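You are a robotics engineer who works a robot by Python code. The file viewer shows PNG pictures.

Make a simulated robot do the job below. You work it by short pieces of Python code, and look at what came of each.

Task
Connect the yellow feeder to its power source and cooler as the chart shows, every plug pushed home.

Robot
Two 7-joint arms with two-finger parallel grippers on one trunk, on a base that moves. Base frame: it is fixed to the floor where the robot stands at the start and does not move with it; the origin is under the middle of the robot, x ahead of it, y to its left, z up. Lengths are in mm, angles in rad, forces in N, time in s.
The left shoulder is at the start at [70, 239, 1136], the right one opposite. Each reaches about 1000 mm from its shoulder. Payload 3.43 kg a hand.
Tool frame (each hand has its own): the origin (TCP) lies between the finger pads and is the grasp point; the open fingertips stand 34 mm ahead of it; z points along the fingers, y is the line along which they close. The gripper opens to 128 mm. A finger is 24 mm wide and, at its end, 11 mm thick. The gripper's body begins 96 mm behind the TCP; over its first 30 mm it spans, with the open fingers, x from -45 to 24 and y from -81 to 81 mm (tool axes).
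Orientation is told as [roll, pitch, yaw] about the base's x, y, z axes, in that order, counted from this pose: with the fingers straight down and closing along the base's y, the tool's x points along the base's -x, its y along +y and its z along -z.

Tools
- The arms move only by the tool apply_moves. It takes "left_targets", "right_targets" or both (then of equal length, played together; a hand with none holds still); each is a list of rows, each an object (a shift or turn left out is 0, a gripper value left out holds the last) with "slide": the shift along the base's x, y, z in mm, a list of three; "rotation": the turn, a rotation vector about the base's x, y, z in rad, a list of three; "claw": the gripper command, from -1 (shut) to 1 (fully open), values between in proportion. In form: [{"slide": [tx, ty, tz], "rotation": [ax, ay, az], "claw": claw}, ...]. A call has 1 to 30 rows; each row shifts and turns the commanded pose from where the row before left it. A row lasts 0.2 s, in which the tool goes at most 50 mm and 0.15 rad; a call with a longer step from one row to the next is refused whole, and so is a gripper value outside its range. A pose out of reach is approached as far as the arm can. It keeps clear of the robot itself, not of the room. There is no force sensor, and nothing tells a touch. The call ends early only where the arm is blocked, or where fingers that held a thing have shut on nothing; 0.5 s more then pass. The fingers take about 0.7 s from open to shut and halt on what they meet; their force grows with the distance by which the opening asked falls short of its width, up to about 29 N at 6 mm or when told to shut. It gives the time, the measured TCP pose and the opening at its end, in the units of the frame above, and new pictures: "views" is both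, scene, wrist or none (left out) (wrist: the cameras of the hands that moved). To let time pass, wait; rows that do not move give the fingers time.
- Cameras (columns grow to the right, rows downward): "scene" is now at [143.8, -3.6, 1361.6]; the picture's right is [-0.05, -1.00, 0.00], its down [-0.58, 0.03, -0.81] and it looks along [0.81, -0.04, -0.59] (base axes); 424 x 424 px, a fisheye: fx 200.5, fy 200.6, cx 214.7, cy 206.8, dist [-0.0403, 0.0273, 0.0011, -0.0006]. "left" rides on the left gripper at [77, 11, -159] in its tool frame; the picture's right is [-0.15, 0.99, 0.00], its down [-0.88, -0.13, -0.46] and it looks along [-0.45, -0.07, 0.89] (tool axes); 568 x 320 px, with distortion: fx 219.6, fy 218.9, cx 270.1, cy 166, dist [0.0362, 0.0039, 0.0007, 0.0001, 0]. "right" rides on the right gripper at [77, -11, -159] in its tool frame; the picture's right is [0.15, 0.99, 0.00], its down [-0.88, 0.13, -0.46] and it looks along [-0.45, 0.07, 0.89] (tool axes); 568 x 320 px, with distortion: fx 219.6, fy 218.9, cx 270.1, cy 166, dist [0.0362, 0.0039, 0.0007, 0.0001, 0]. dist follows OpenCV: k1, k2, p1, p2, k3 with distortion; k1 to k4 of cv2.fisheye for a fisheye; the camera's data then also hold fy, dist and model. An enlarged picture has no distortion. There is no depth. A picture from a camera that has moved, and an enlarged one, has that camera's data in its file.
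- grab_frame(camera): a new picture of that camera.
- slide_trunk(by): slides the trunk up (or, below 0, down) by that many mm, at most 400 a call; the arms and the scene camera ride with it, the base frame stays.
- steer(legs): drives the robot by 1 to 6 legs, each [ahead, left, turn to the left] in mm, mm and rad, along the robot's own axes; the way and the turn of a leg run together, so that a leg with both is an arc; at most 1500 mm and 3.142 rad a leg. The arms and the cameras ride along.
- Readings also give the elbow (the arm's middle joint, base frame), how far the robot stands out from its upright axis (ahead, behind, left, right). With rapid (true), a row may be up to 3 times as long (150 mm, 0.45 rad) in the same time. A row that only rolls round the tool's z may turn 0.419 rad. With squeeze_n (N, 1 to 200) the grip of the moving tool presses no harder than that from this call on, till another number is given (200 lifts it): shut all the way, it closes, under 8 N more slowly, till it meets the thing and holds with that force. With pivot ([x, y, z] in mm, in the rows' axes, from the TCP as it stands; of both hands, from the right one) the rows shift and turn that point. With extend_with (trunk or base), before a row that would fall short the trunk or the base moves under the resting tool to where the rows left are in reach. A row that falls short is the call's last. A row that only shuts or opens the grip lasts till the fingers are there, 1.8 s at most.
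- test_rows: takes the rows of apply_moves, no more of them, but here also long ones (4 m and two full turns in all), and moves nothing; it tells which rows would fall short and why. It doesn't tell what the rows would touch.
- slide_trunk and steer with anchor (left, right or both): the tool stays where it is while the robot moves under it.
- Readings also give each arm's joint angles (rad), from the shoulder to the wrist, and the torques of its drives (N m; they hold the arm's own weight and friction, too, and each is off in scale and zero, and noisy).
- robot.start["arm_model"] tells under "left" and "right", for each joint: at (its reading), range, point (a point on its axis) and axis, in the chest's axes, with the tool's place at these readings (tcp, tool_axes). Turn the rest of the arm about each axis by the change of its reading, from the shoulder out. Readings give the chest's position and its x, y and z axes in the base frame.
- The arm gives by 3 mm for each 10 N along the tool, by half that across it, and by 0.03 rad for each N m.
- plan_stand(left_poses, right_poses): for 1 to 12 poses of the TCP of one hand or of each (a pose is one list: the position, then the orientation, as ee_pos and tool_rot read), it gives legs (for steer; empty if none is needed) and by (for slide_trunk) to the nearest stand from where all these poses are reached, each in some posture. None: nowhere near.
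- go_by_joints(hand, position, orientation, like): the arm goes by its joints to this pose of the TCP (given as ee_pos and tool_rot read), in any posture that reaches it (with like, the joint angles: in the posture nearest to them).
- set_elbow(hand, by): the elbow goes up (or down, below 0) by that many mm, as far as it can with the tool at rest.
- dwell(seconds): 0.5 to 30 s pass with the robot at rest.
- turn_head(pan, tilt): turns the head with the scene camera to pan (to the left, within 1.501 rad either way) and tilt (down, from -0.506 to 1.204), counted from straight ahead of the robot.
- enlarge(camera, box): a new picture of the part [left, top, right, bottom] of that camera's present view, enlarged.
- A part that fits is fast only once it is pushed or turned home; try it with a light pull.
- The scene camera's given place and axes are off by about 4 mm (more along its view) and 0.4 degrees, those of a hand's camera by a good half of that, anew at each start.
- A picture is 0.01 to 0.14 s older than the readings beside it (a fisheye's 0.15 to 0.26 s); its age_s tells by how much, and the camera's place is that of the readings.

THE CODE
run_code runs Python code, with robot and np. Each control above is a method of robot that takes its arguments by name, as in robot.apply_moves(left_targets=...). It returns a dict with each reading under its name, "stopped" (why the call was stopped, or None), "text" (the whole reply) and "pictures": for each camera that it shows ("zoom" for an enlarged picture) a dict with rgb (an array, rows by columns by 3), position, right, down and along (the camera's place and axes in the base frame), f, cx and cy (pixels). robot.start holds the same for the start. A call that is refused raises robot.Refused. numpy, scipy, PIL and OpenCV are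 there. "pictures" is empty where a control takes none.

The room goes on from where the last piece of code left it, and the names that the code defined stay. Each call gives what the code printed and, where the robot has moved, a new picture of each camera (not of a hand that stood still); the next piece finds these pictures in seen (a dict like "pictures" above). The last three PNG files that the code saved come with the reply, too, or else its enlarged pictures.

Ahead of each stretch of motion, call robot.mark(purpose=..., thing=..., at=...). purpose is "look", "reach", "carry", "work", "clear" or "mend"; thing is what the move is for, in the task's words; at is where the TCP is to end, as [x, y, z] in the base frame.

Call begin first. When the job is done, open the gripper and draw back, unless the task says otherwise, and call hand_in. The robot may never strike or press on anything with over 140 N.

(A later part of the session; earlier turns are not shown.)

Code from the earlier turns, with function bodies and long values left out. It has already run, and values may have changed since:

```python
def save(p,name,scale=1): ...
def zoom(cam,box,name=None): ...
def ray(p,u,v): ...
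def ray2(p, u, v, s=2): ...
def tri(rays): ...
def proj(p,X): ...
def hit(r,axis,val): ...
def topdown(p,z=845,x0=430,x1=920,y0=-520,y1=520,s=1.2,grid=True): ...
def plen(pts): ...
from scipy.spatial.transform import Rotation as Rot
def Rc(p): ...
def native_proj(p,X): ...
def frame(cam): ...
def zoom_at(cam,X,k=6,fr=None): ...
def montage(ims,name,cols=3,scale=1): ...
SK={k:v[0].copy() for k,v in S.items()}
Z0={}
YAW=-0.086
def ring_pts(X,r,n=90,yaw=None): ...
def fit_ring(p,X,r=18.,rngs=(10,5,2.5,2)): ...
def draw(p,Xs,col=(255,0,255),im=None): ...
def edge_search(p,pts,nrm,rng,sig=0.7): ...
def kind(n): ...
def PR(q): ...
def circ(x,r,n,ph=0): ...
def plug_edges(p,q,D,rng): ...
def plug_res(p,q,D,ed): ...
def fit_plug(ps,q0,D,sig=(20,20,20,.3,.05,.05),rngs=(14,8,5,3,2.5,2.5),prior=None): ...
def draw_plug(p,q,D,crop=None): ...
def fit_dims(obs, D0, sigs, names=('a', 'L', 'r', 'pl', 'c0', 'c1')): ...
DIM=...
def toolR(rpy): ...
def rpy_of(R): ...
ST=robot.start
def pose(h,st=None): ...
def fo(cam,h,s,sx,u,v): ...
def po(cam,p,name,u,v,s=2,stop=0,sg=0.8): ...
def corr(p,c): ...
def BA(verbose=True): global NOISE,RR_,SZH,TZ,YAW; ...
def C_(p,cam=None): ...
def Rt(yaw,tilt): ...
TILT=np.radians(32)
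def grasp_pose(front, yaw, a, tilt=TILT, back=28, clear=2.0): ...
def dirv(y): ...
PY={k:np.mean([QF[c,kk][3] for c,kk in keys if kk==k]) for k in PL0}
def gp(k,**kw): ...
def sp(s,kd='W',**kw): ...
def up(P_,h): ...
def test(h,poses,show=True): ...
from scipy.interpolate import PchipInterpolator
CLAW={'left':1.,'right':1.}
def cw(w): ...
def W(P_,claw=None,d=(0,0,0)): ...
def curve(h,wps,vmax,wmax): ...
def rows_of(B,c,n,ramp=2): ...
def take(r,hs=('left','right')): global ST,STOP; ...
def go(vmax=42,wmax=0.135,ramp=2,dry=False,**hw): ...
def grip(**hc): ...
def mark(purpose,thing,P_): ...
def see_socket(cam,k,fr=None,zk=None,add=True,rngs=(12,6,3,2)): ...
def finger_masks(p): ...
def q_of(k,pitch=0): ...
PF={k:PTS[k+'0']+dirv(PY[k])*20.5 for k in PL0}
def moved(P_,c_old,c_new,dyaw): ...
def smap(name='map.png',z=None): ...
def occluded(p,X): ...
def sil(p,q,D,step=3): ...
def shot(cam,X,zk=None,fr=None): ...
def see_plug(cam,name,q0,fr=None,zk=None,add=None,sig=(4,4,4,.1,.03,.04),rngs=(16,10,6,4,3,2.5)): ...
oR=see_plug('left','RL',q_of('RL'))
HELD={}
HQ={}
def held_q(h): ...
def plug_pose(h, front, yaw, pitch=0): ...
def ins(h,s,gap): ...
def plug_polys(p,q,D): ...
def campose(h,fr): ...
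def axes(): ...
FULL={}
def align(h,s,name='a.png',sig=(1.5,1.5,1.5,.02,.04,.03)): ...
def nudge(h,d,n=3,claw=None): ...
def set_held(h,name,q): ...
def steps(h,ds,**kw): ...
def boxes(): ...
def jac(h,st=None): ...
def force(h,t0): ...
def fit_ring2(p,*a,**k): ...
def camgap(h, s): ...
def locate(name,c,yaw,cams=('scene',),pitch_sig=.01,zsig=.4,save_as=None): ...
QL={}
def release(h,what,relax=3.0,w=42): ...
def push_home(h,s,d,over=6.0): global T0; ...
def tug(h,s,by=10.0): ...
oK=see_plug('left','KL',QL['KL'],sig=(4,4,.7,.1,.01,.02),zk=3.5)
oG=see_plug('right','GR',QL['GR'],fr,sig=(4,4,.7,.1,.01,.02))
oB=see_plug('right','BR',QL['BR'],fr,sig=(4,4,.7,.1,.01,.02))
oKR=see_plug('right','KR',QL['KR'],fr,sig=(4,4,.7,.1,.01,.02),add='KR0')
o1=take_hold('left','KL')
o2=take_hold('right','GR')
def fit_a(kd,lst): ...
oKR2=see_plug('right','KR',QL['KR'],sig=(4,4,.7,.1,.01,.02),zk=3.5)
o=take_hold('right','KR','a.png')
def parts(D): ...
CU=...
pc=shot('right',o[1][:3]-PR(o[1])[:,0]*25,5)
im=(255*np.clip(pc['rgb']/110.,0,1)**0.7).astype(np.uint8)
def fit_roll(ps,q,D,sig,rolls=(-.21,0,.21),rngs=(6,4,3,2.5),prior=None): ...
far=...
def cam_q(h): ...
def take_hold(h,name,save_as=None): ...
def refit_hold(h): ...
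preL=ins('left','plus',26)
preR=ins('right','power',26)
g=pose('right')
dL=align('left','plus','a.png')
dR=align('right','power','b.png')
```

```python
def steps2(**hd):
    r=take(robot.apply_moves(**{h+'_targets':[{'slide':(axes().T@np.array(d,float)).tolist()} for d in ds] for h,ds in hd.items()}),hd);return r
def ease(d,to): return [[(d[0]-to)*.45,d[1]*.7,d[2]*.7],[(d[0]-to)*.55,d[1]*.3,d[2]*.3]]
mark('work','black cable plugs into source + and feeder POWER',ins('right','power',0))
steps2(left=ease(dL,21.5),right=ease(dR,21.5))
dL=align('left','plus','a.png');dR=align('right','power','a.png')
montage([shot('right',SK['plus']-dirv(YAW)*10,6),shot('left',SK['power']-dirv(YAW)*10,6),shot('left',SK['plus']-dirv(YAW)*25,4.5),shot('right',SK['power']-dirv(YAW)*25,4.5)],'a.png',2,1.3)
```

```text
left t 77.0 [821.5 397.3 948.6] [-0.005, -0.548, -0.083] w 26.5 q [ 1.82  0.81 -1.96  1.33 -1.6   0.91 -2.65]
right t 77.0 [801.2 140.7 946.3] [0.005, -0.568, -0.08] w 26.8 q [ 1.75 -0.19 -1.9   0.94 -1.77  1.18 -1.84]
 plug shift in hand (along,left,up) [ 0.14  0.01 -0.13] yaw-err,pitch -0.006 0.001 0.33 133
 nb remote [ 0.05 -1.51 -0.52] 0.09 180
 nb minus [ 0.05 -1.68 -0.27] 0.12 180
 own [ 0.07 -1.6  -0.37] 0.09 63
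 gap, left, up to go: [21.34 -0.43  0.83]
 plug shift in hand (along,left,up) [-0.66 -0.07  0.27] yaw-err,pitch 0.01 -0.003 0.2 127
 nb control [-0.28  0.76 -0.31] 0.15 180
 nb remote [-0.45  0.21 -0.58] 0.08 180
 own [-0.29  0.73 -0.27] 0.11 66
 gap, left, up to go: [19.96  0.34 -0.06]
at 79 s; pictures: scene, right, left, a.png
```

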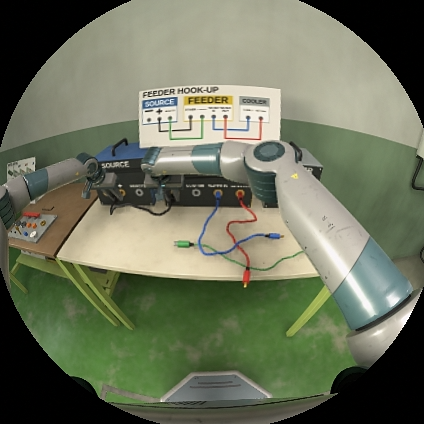

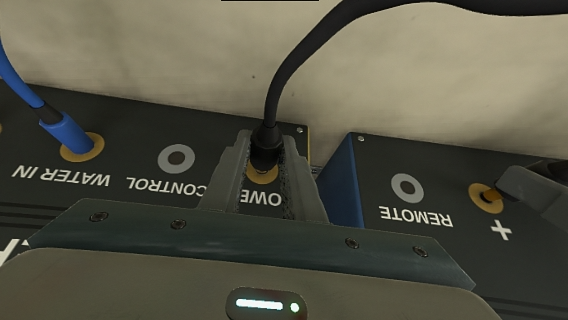

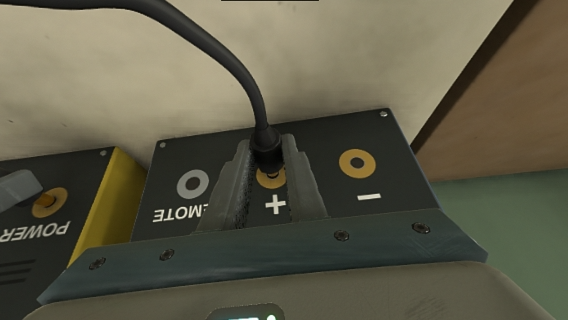

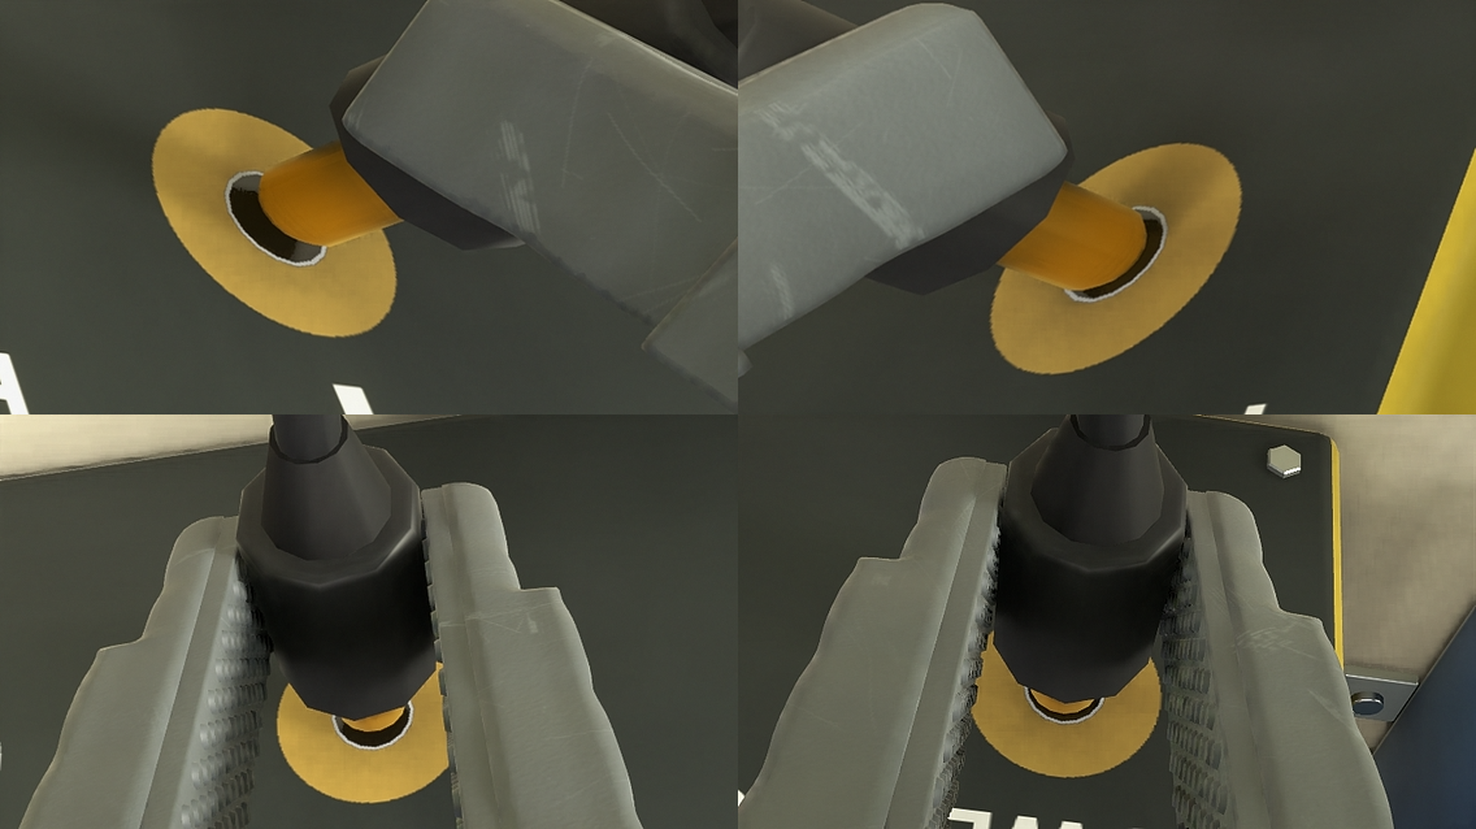

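```python
def prow(d,over):
    L=d[0]+over;w=np.array([2,3.5,5,5.5,5,3.]);w/=w.sum();R=[[L*x,0,0] for x in w];R[0][1:]=d[1:];return R
TQ={h:np.array(ST[h+'_joint torques']) for h in('left','right')}
steps2(left=prow(dL,7),right=prow(dR,7))
def rep(**hs):
    out={}
    for h,s in hs.items():print(h,'F',force(h,TQ[h]));out[h]=camgap(h,s)
    return out
gg=rep(left='plus',right='power')
montage([shot('right',SK['plus']-dirv(YAW)*10,6),shot('left',SK['power']-dirv(YAW)*10,6),shot('left',SK['plus']-dirv(YAW)*15,4.5),shot('right',SK['power']-dirv(YAW)*15,4.5)],'a.png',2,1.3)
```

```text
left t 83.6 [839.3 395.  950.9] [-0.004, -0.531, -0.081] w 26.5 q [ 1.8   0.74 -1.96  1.2  -1.53  0.92 -2.74]
right t 83.6 [818.2 140.4 948.4] [0.001, -0.552, -0.083] w 26.8 q [ 1.71 -0.24 -1.89  0.77 -1.73  1.18 -1.97]
left F [19.25 -0.74 -1.96]
  camgap [ 3.53 -0.2   0.01] 2
right F [24.33  8.17 -0.1 ]
  camgap [ 3.96 -0.24 -0.16] 2
at 85 s; pictures: scene, right, left, a.png
```

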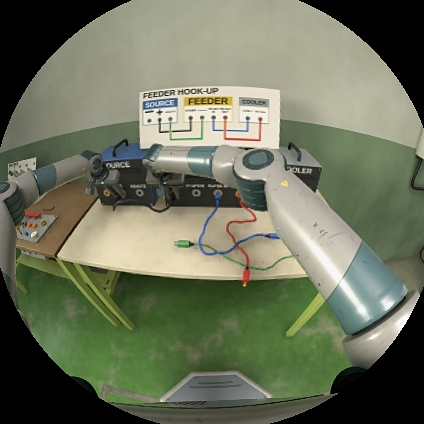

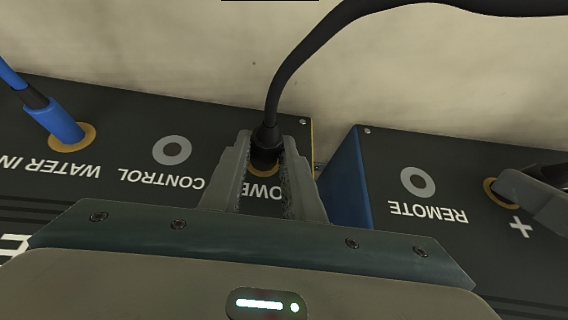

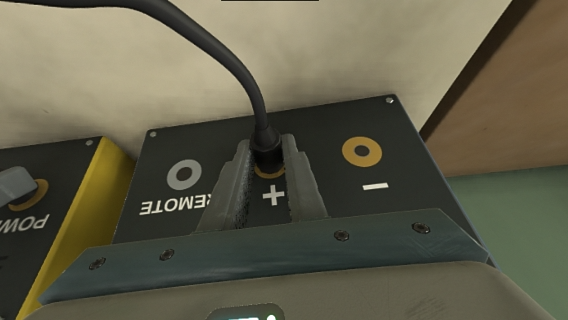

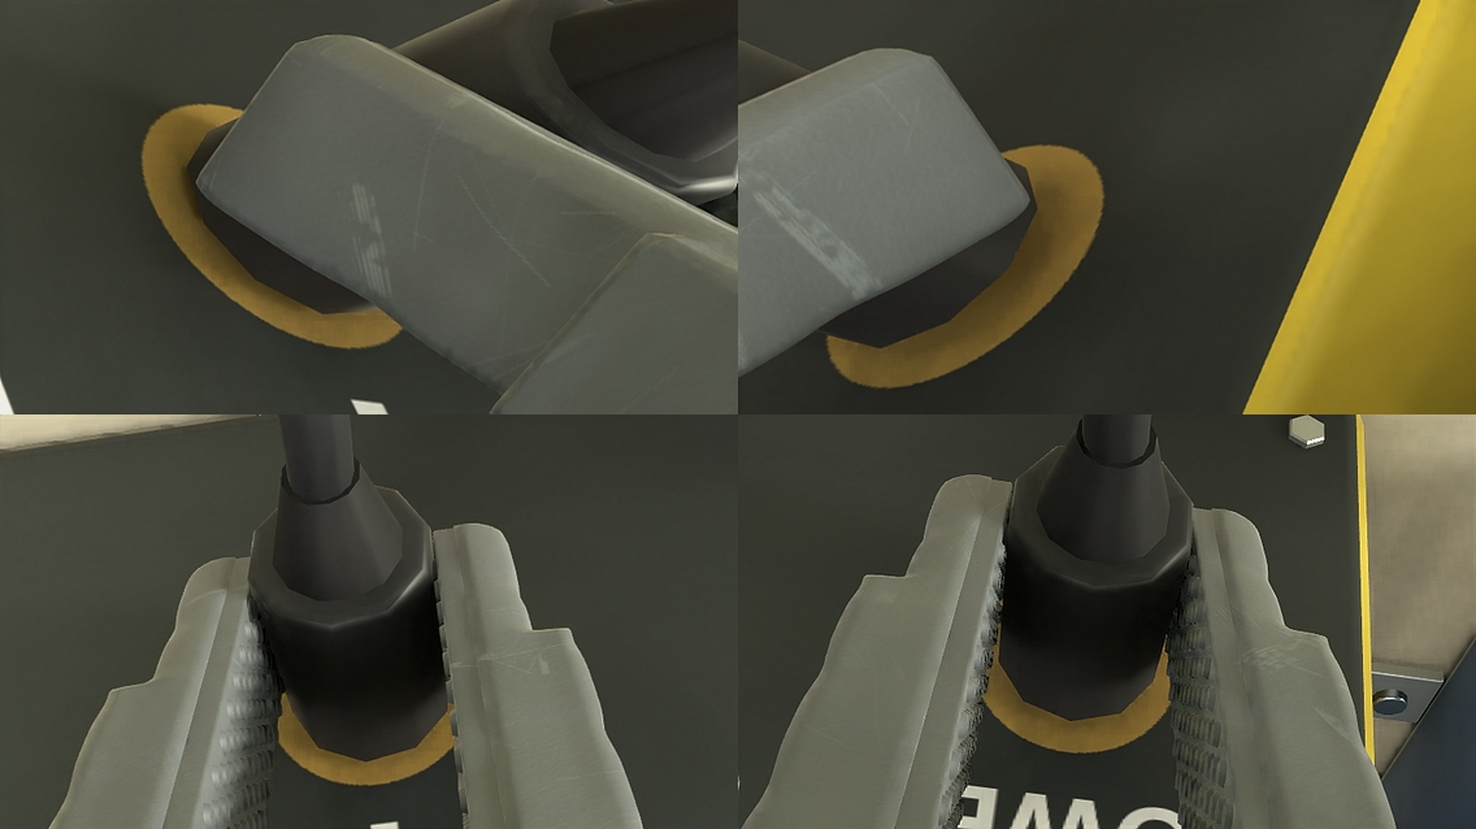

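```python
steps2(left=[[2,0,0],[2,0,0],[1.5,0,0]],right=[[2,0,0],[2,0,0],[1.5,0,0]])
gg=rep(left='plus',right='power')
def four(): montage([shot('right',SK['plus']-dirv(YAW)*10,6),shot('left',SK['power']-dirv(YAW)*10,6),shot('left',SK['plus']-dirv(YAW)*15,4.5),shot('right',SK['power']-dirv(YAW)*15,4.5)],'a.png',2,1.3)
four()
```

```text
left t 88.5 [843.6 393.5 950.9] [-0.005, -0.521, -0.078] w 26.6 q [ 1.78  0.72 -1.95  1.15 -1.51  0.93 -2.76]
right t 88.5 [822.5 140.3 947.8] [-0.002, -0.549, -0.082] w 26.8 q [ 1.7  -0.26 -1.88  0.71 -1.72  1.18 -2.  ]
left F [27.32 -0.82 -0.74]
  camgap [-1.12 -0.05  0.51] 2
right F [30.72 10.15  2.26]
  camgap [-0.85 -0.33  0.01] 2
at 90 s; pictures: scene, right, a.png
```

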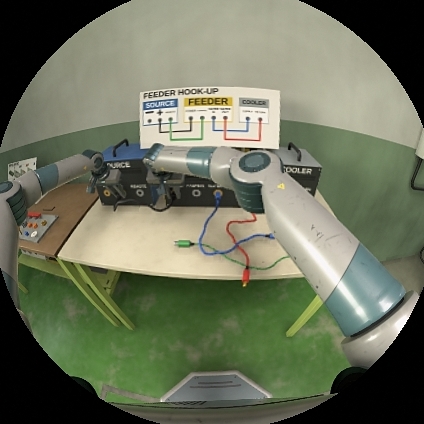

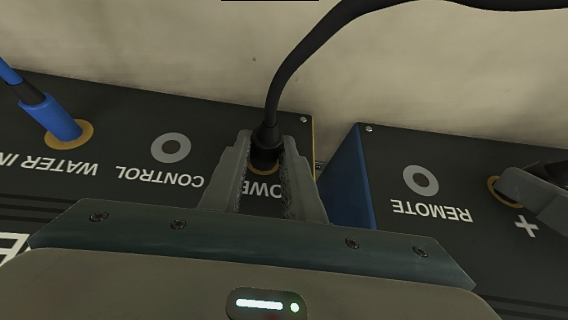

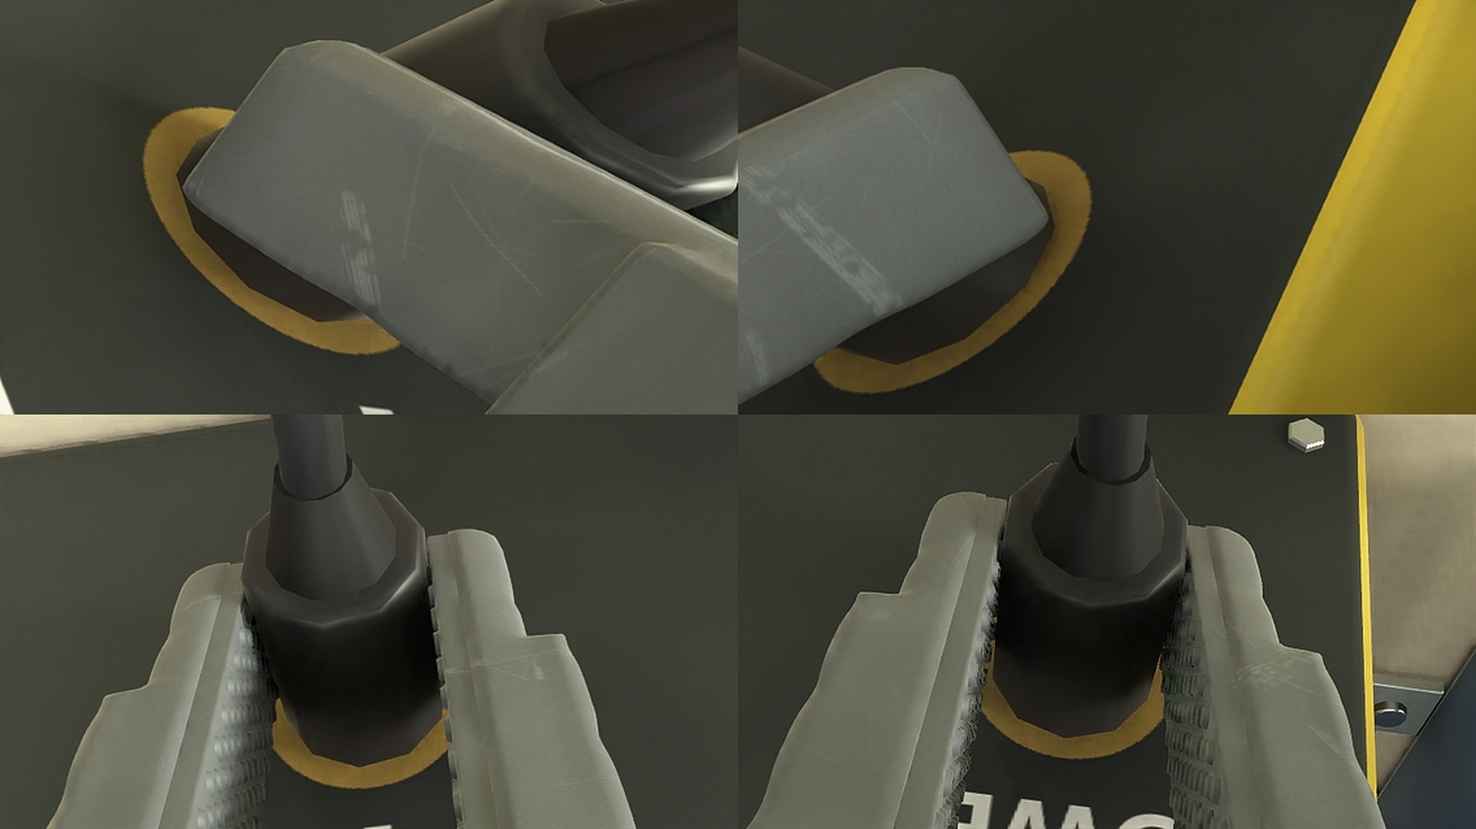

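```python
tr=[[-4,0,0],[-6,0,0],[-3.5,0,0],[-1.8,0,0]]
steps2(left=tr,right=tr)
gg=rep(left='plus',right='power');four()
pb=C_(zoom('scene',[85,160,200,240]),'scene');save(pb,'b.png',2)
```

```text
left t 93.5 [844.1 394.9 949. ] [-0.004, -0.545, -0.08] w 26.5 q [ 1.81  0.76 -1.96  1.23 -1.56  0.9  -2.7 ]
right t 93.5 [822.8 139.3 947.7] [0.008, -0.576, -0.077] w 26.8 q [ 1.73 -0.21 -1.9   0.84 -1.76  1.16 -1.91]
left F [-7.44 -2.65  1.78]
  camgap [-1.49 -0.05  1.37] 2
right F [-6.09 -5.45 -0.74]
  camgap [-0.86 -0.24  0.28] 2
at 95 s; pictures: scene, a.png, b.png
```

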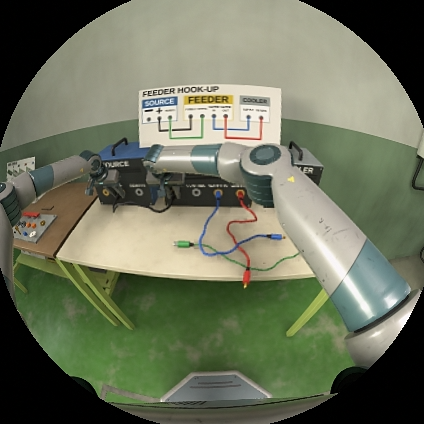

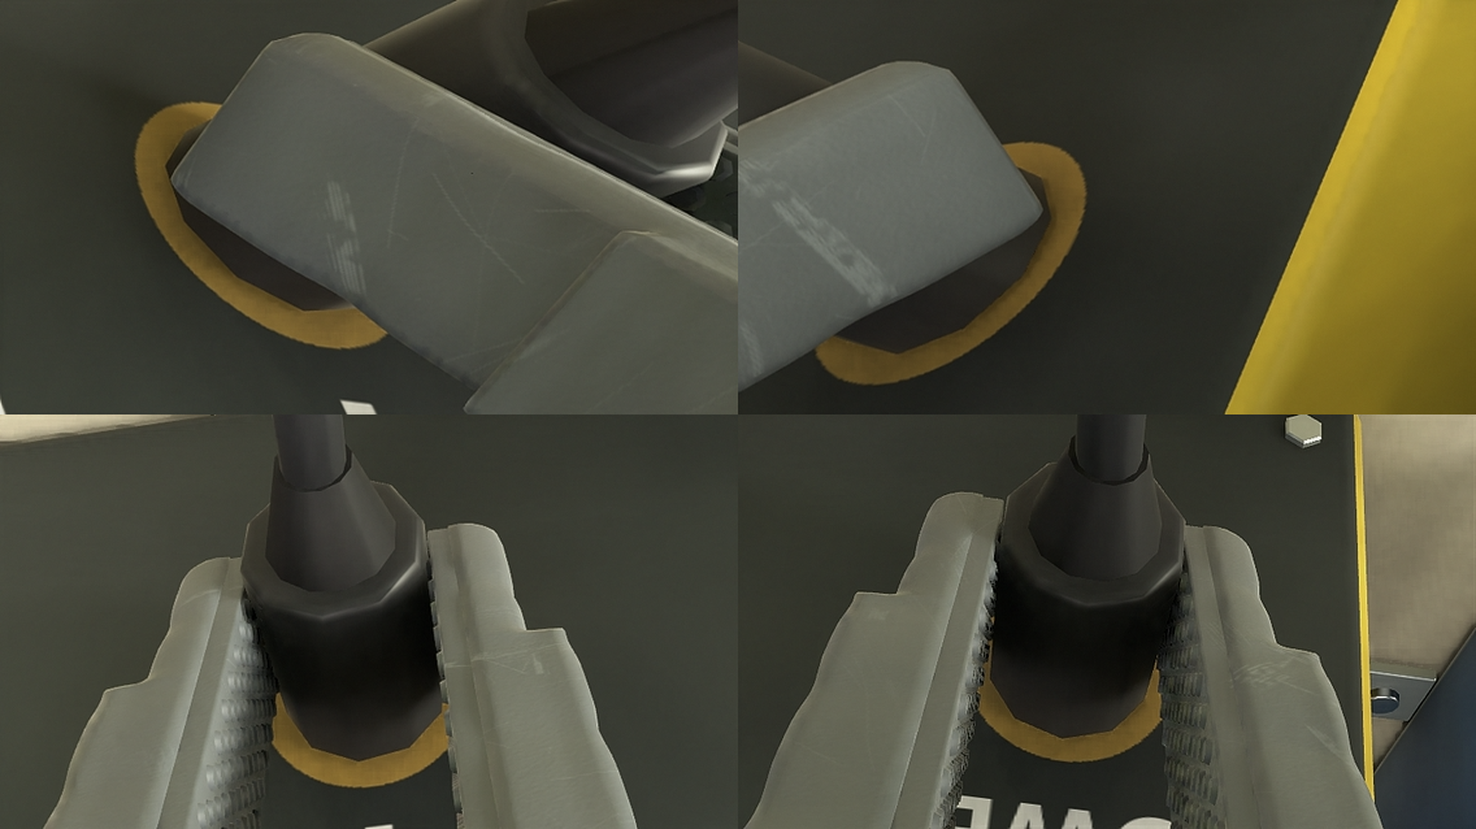

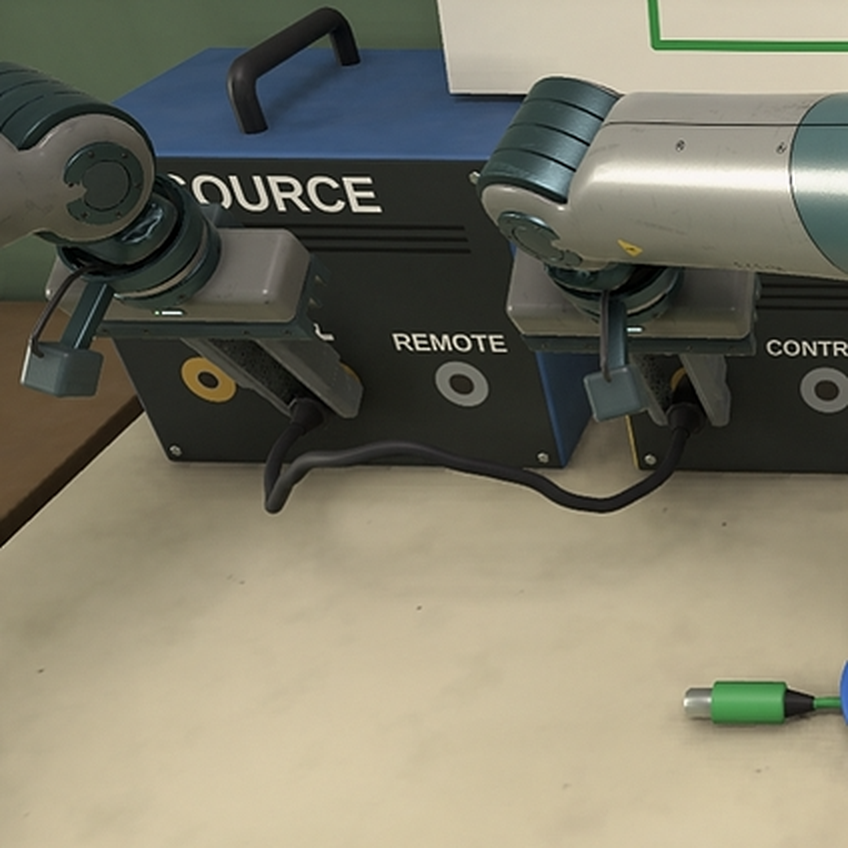

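```python
FULL['plus']='KL';FULL['power']='KR'
def curve(h,wps,vmax,wmax):
    t,R=pose(h);A=np.array([np.r_[t,rpy_of(R),CLAW[h]]]+list(wps),float);A[:,5]=np.unwrap(A[:,5])
    for i in range(1,len(A)):
        if np.isnan(A[i,6]):A[i,6]=A[i-1,6]
    dl=np.maximum(np.maximum(np.linalg.norm(np.diff(A[:,:3],axis=0),axis=1)/vmax,np.linalg.norm(np.diff(A[:,3:6],axis=0),axis=1)/wmax),1e-3)
    s=np.r_[0,dl.cumsum()];B=PchipInterpolator(s,A)(np.linspace(0,s[-1],600))
    Rs=Rot.from_euler('xyz',B[:,3:6])
    c=np.r_[0,np.maximum(np.linalg.norm(np.diff(B[:,:3],axis=0),axis=1)/vmax,(Rs[1:]*Rs[:-1].inv()).magnitude()/wmax).cumsum()+1e-9*np.arange(1,600)]
    return B,c
q=locate('RR',(484,-109),2.98,pitch_sig=.05,zsig=.7,save_as='a.png')
g=gp('RR',clear=2.5)
WR=[W(pose('right'),None,(-14,0,48)),np.r_[730,-20,1060,0,-0.5,-0.6,np.nan],np.r_[540,-130,1020,0,-0.45,-2.2,np.nan],W(g,cw(42),(0,0,32))]
WL=[W(pose('left'),None,(-14,0,48)),np.r_[780,370,1090,0,-TILT,0.15,np.nan]]
go(left=WL,right=WR,wmax=.145,dry=True)
test('right',[(np.array([730,-20,1060.]),Rt(-.6,.5)),(np.array([540,-130,1020.]),Rt(-2.2,.45)),g,(np.array([530,-330,930.]),Rt(-1.6,TILT)),sp('return')]);
```

```text
RR front [ 460.05 -100.35  859.49] [2.884, 0.0, 0.0] 0.22 76
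28 rows: every row is in reach
right every row is in reach
at 100 s; pictures: scene, a.png
```

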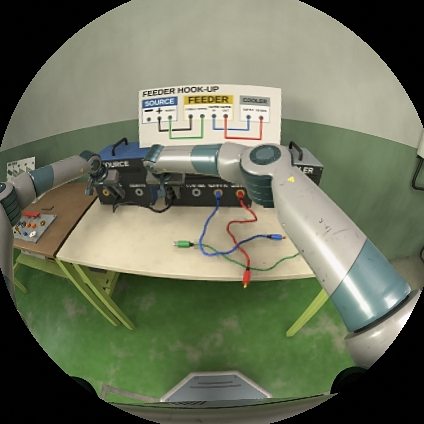

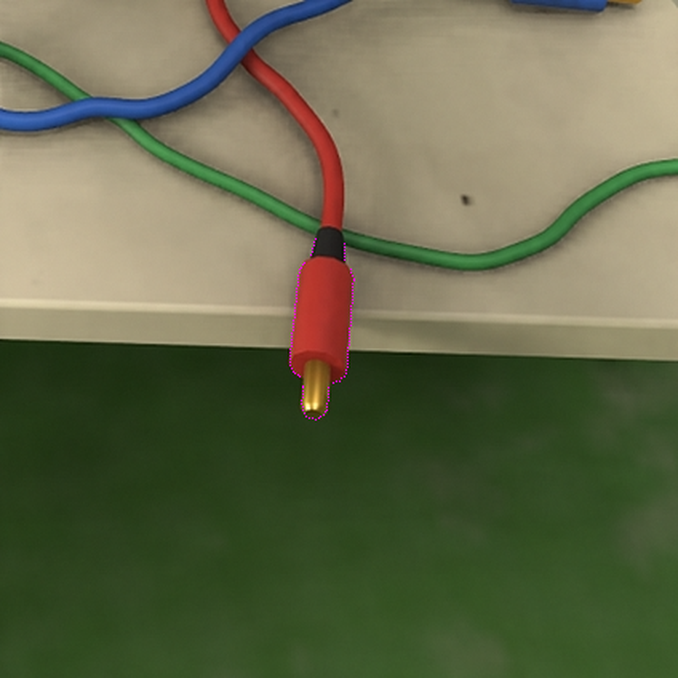

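```python
mark('clear','black cable plugs',up(pose('right'),50))
rr=[{'slide':(dirv(YAW)*3).tolist()},{'claw':cw(48)}]
take(robot.apply_moves(left_targets=rr,right_targets=rr));CLAW.update(left=cw(48),right=cw(48))
WR[0]=W(pose('right'),None,(-14,0,48));WL[0]=W(pose('left'),None,(-14,0,48))
mark('reach','red cable plug',g)
go(left=WL,right=WR,wmax=.145)
c=QL['RR'][:3]-PR(QL['RR'])[:,0]*20
ps=[shot('right',c,4),shot('scene',c,6)]
q,e,n=fit_roll(ps[:1],QL['RR'],DIM['W'],(6,6,2,.1,.1),rngs=(20,12,8,5,3,2.5));print('hand cam',q,q[3:].round(3).tolist(),e,n)
q2,e,n=fit_roll(ps[1:],q,DIM['W'],(3,3,1,.1,.03));print('scene',q2,e,n)
montage([draw_plug(ps[0],q,DIM['W']),draw_plug(ps[1],q2,DIM['W'])],'a.png',2,1.5)
smap();
```

```text
left t 100.8 [841.8 392.7 951. ] [-0.005, -0.55, -0.077] w 47.7 q [ 1.8   0.76 -1.96  1.23 -1.56  0.9  -2.7 ]
right t 100.8 [821.5 136.5 948.8] [0.008, -0.57, -0.082] w 48.3 q [ 1.73 -0.21 -1.89  0.82 -1.75  1.17 -1.92]
left t 107.8 [ 781.8  369.8 1090. ] [0.0, -0.557, 0.148] w 47.7 q [ 2.08  0.78 -1.99  1.48 -1.62  1.18 -2.29]
right t 107.8 [ 493.8 -108.6  918.9] [-0.001, -0.562, 2.883] w 41.7 q [ 1.94  0.45 -2.17  1.73 -0.71  1.29  1.16]
  rows 28 err [ 1.8 -0.2  0. ] [0.0, 0.002, -0.002]
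  rows 28 err [-0.9   0.89 -0.78] [-0.001, -0.003, -0.001]
hand cam [ 458.45 -101.1   860.03    2.88    0.01    0.1 ] [2.876, 0.011, 0.101] 0.15 147
scene [459.87 -99.83 860.03   2.88   0.01   0.21] 0.12 75
at 110 s; pictures: scene, right, left, a.png, map.png
```

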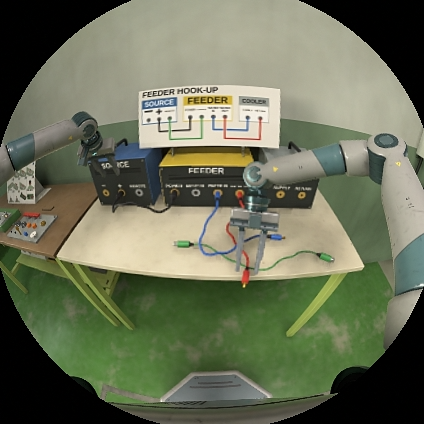

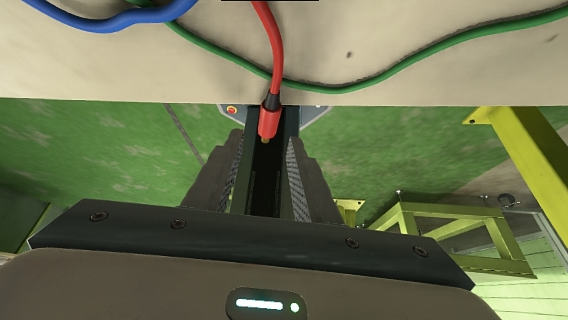

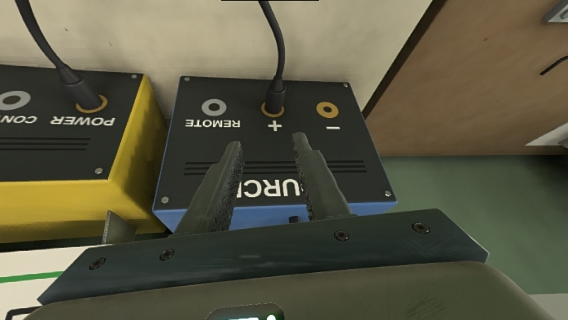

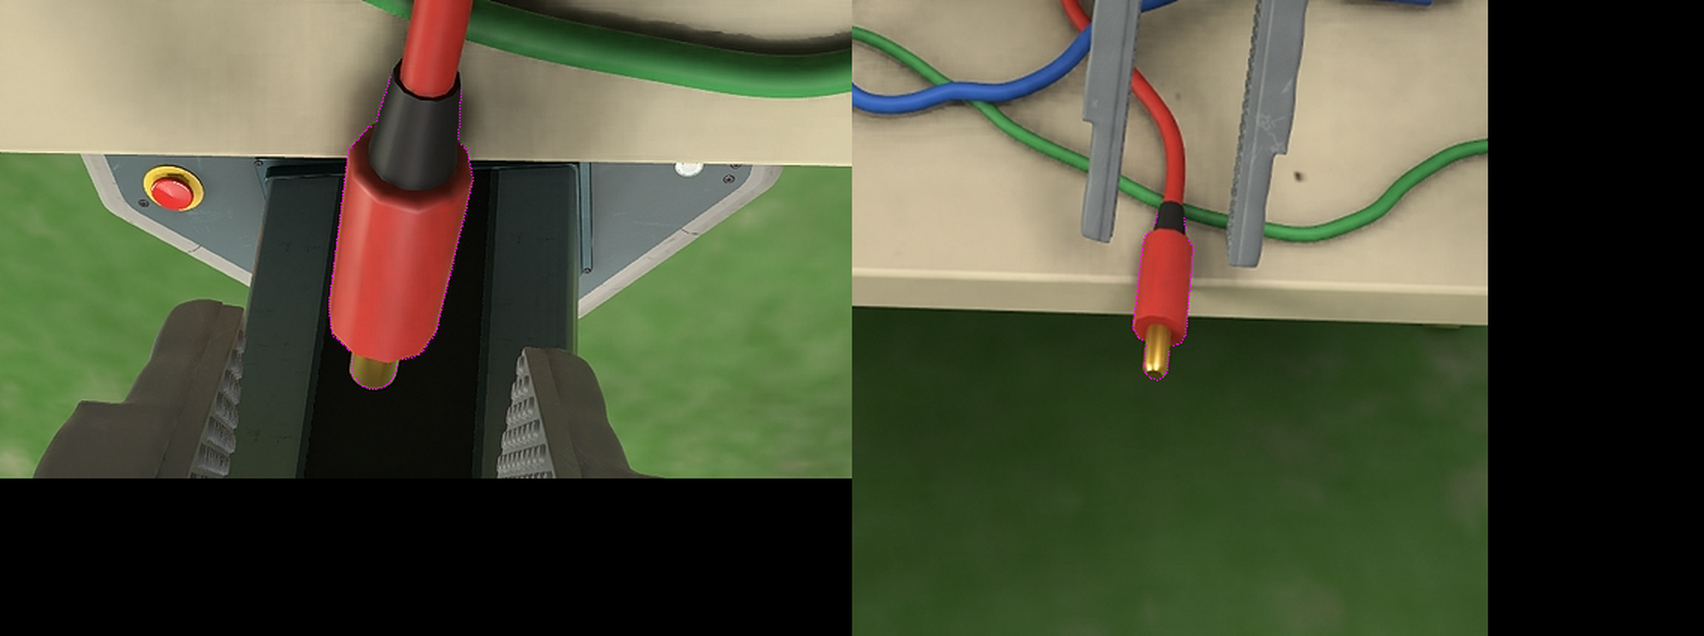

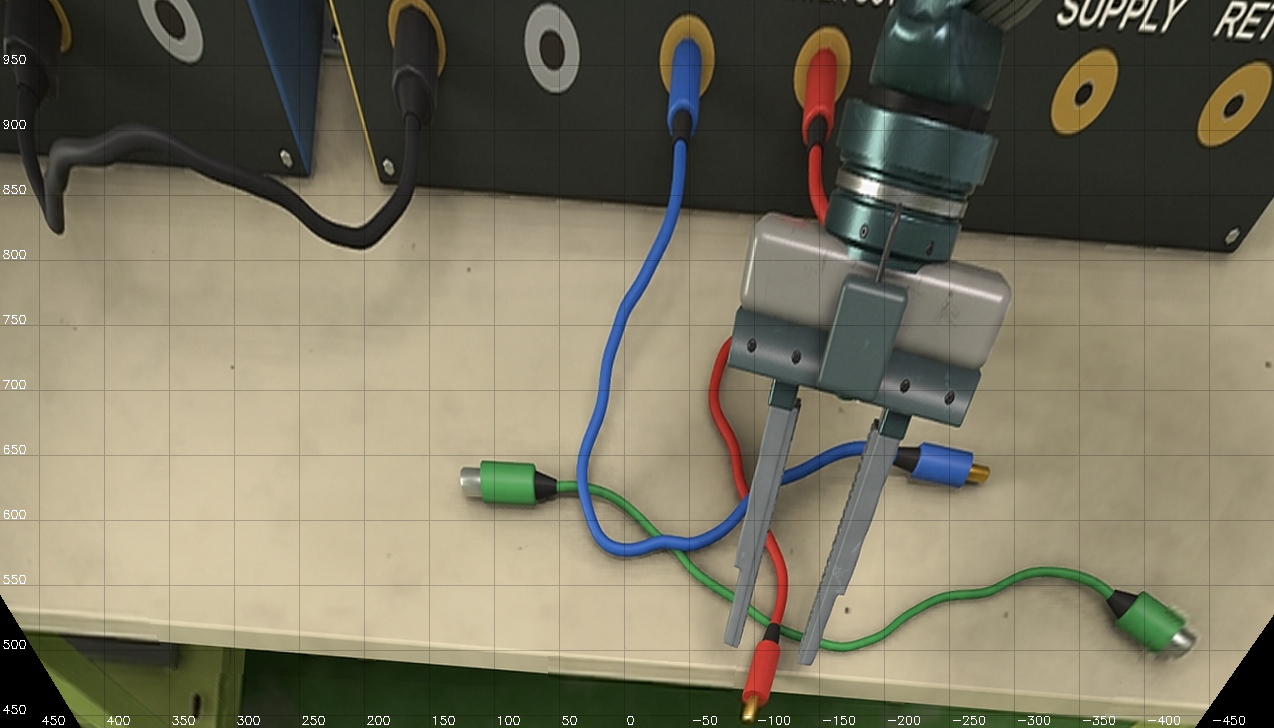

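```python
QL['RR']=q;PF['RR']=np.r_[q[:2],TZ+9.5];PY['RR']=q[3]
g=gp('RR',clear=1.5)
mark('reach','red cable plug',g)
go(right=[W(g)],vmax=22)
grip(right=-1)
o=take_hold('right','RR','a.png')
```

```text
right t 111.3 [ 494.1 -109.9  885.6] [-0.003, -0.559, 2.876] w 41.7 q [ 1.89  0.45 -2.19  1.73 -0.75  1.24  1.16]
  rows 4 err [ 1.07  0.59 -1.15] [-0.003, -0.0, -0.0]
right t 111.9 [ 494.  -110.1  885.6] [0.0, -0.558, 2.875] w 18.2 q [ 1.89  0.45 -2.19  1.73 -0.75  1.24  1.16]
RR [ 459.11 -103.38  859.52    2.88    0.     -0.34] h 9.5 0.53 96
in hand [-16.46   0.22  41.32] axis [-0.848, 0.005, 0.529]
at 113 s; pictures: scene, right, a.png
```

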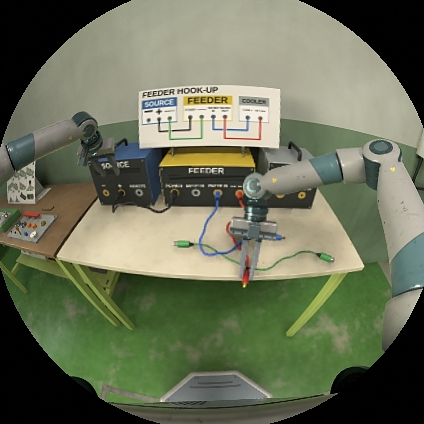

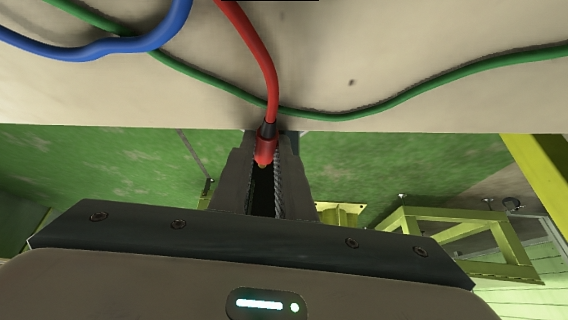

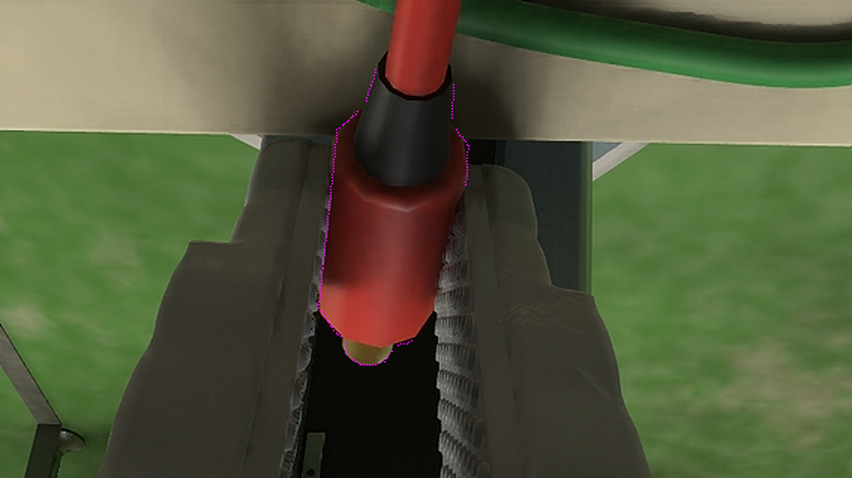

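```python
pre=ins('right','return',24)
mark('carry','red cable plug to cooler RETURN',pre)
PP=lambda h,x,y,z,yaw:W(plug_pose(h,[x,y,TZ+z],yaw))
go(right=[PP('right',455,-125,42,-3.15),PP('right',470,-280,50,-2.2),PP('right',565,-430,52,-1.35),PP('right',700,-445,66,-0.5),W(pre,None,(-12,1,0)),W(pre)],wmax=.145,vmax=38)
refit_hold('right')
d=align('right','return')
smap();
```

```text
right t 119.0 [ 752.9 -401.6  950.5] [-0.004, -0.557, -0.08] w 18.1 q [ 1.96  0.91 -2.12  1.64 -1.8   0.94 -2.23]
  rows 26 err [-1.89 -0.65 -0.08] [-0.004, 0.001, 0.002]
RR shift [ 1.29 -0.34 -1.08] [-0.   -0.01  0.45] 0.46 104
in hand [-17.21   0.04  42.92] axis [-0.851, -0.0, 0.524]
 plug shift in hand (along,left,up) [ 0.61 -0.15 -0.61] yaw-err,pitch -0.005 -0.006 0.37 108
 nb supply [-2.58  0.97 -0.63] 0.17 180
 nb wout [-2.01  1.   -0.68] 0.12 126
 own [-2.61  1.52 -0.82] 0.11 37
 gap, left, up to go: [22.77  0.15  2.29]
at 120 s; pictures: scene, right, a.png, map.png
```

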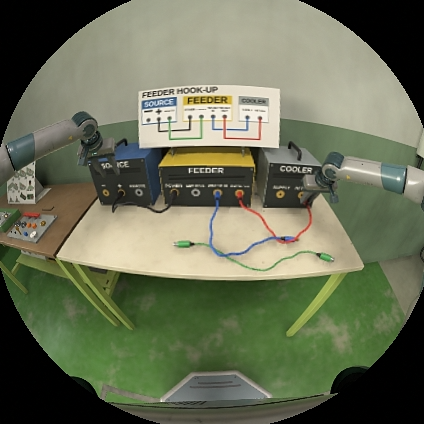

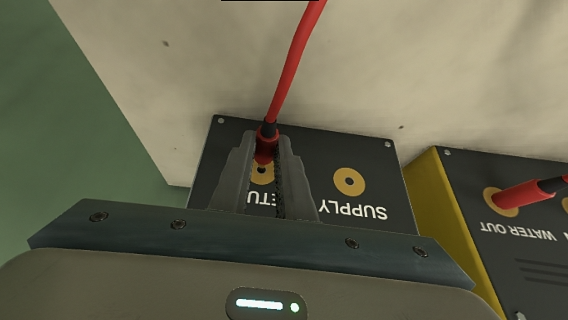

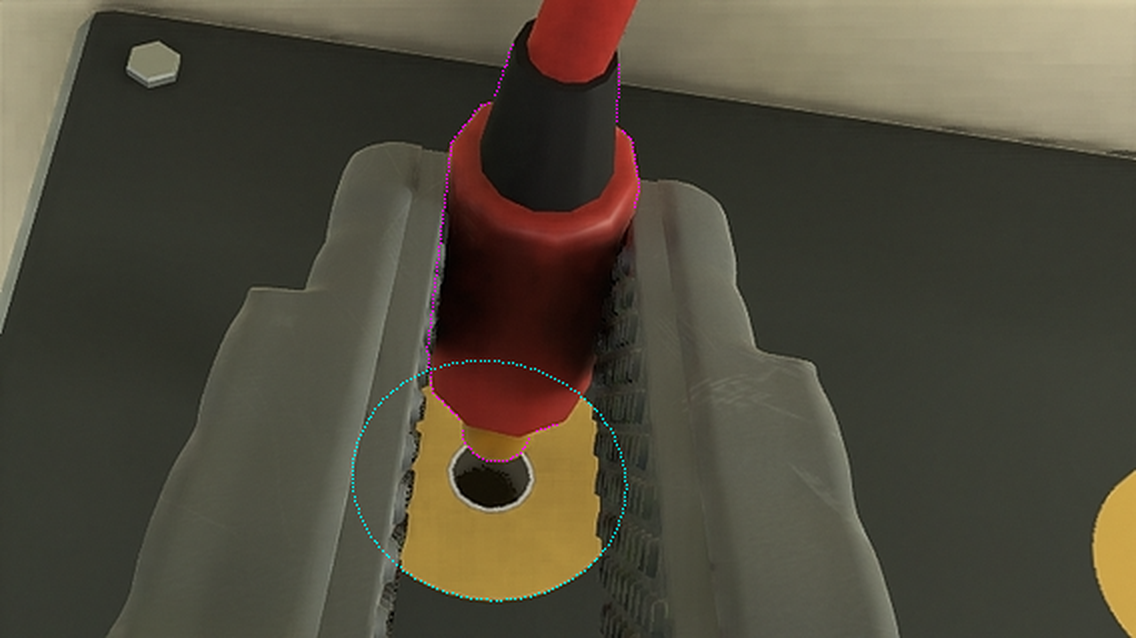

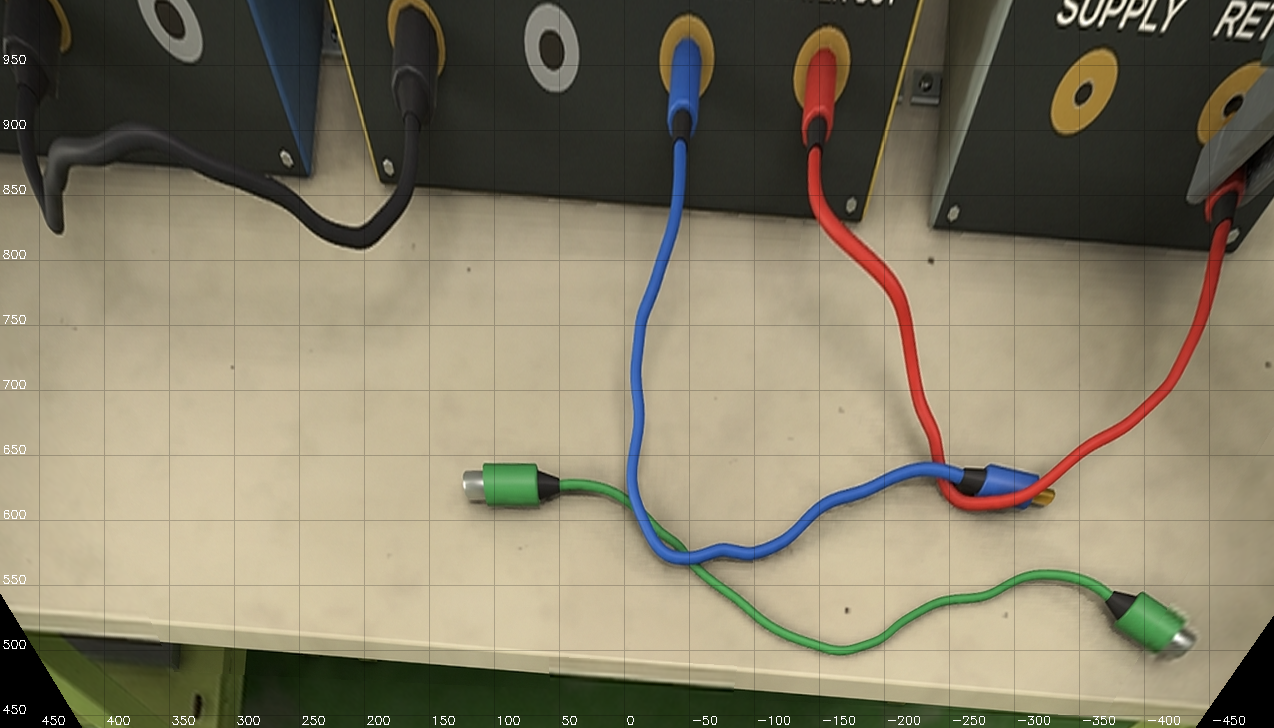

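```python
mark('work','red cable plug into cooler RETURN',ins('right','return',0))
steps('right',ease([23.3,0.15,1.8],19.5))
d=align('right','return')
save(shot('scene',np.array([620,-290,860.]),6),'b.png',2)
```

```text
right t 122.2 [ 758.3 -400.1  952.3] [-0.004, -0.555, -0.079] w 17.8 q [ 1.97  0.89 -2.14  1.62 -1.77  0.93 -2.24]
  torques [26.3, -5.01, 14.01, -2.7, -0.76, -0.6, -0.17]
 plug shift in hand (along,left,up) [ 1.27 -0.71 -0.87] yaw-err,pitch -0.032 -0.012 0.22 77
 nb supply [-0.88  0.47  0.27] 0.18 180
 nb wout [-0.34  0.46  0.2 ] 0.11 126
 own [-0.9   0.92  0.17] 0.09 36
 gap, left, up to go: [18.   -0.34 -0.25]
at 123 s; pictures: scene, right, a.png, b.png
```

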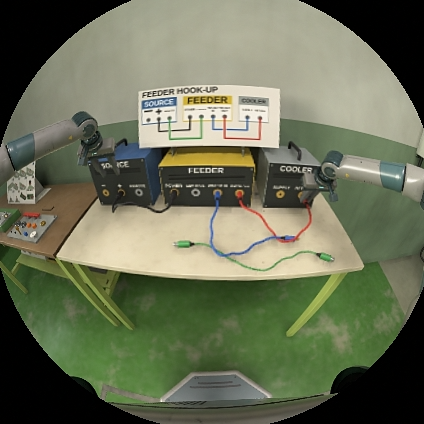

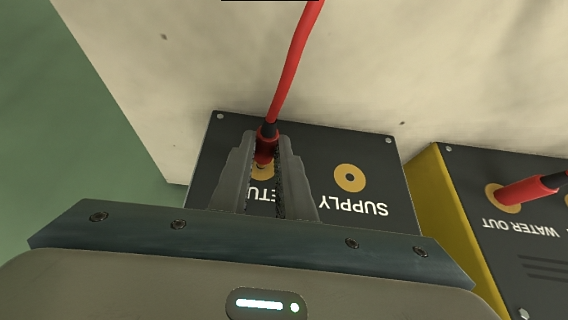

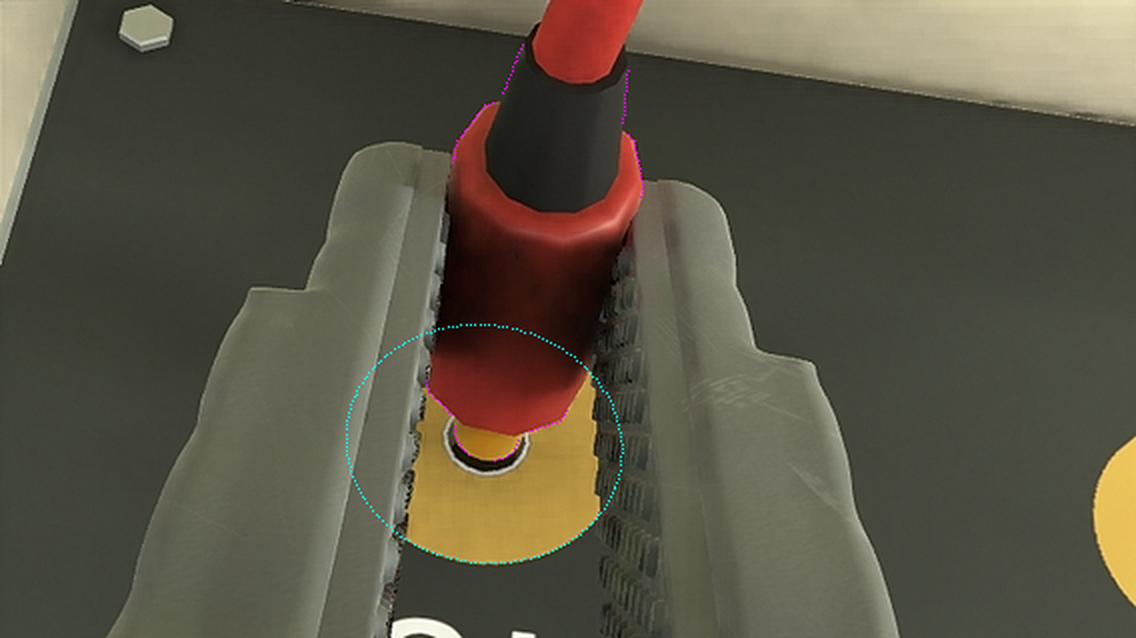

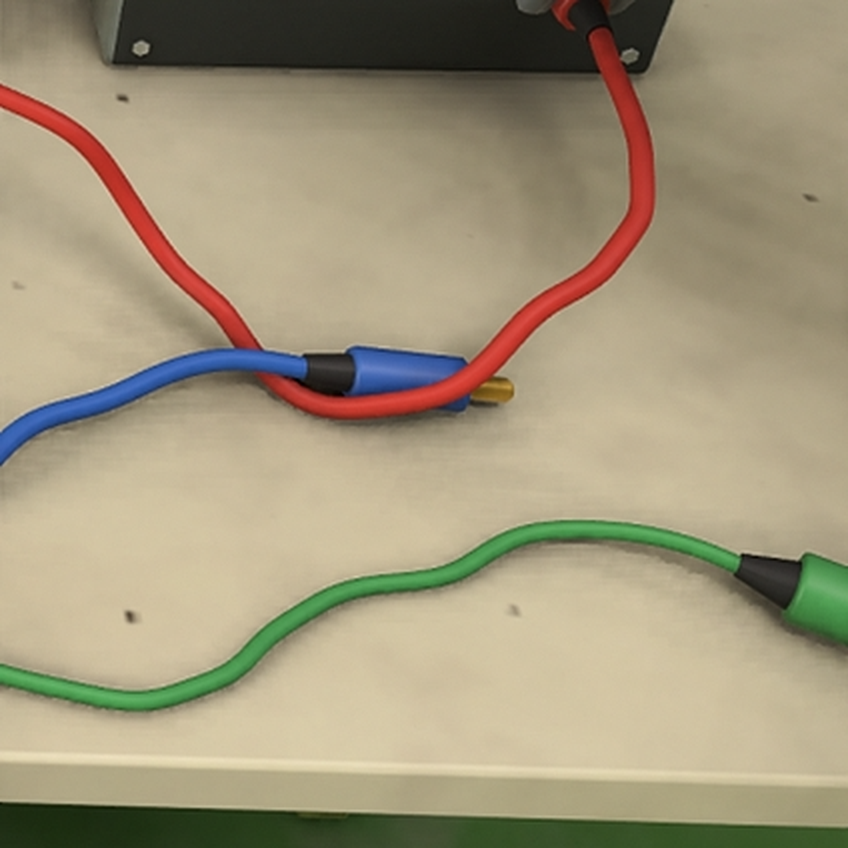

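```python
TQ={h:np.array(ST[h+'_joint torques']) for h in('left','right')}
steps('right',prow([18.8,-0.9,-0.2],7.5))
gg=rep(right='return')
montage([shot('right',SK['return']-dirv(YAW)*15,4.5)],'a.png',1,1.5)
if gg['right'][0]<0.8:
    steps('right',[[-3.5,0,0],[-4.5,0,0],[-2.5,0,0]]);gg=rep(right='return')
montage([shot('right',SK['return']-dirv(YAW)*15,4.5)],'b.png',1,1.5)
save(shot('scene',np.array([620,-290,860.]),6),'c.png',2)
```

```text
right t 127.6 [ 776.6 -402.5  951.4] [-0.005, -0.54, -0.079] w 18.3 q [ 1.94  0.85 -2.12  1.51 -1.71  0.93 -2.31]
  torques [30.53, -6.11, 17.62, -6.36, -3.48, -3.95, -0.13]
right F [19.55  0.54  0.4 ]
  camgap [-0.56 -1.13 -0.11] 2
right t 128.4 [ 776.7 -403.3  950.9] [-0.005, -0.56, -0.082] w 18.3 q [ 1.95  0.86 -2.12  1.55 -1.76  0.92 -2.27]
  torques [27.21, -5.0, 14.22, 0.11, 0.96, -0.24, -0.2]
right F [-10.18   2.79   3.58]
  camgap [-0.15 -1.14 -0.02] 2
at 128 s; pictures: scene, right, a.png, b.png, c.png
```

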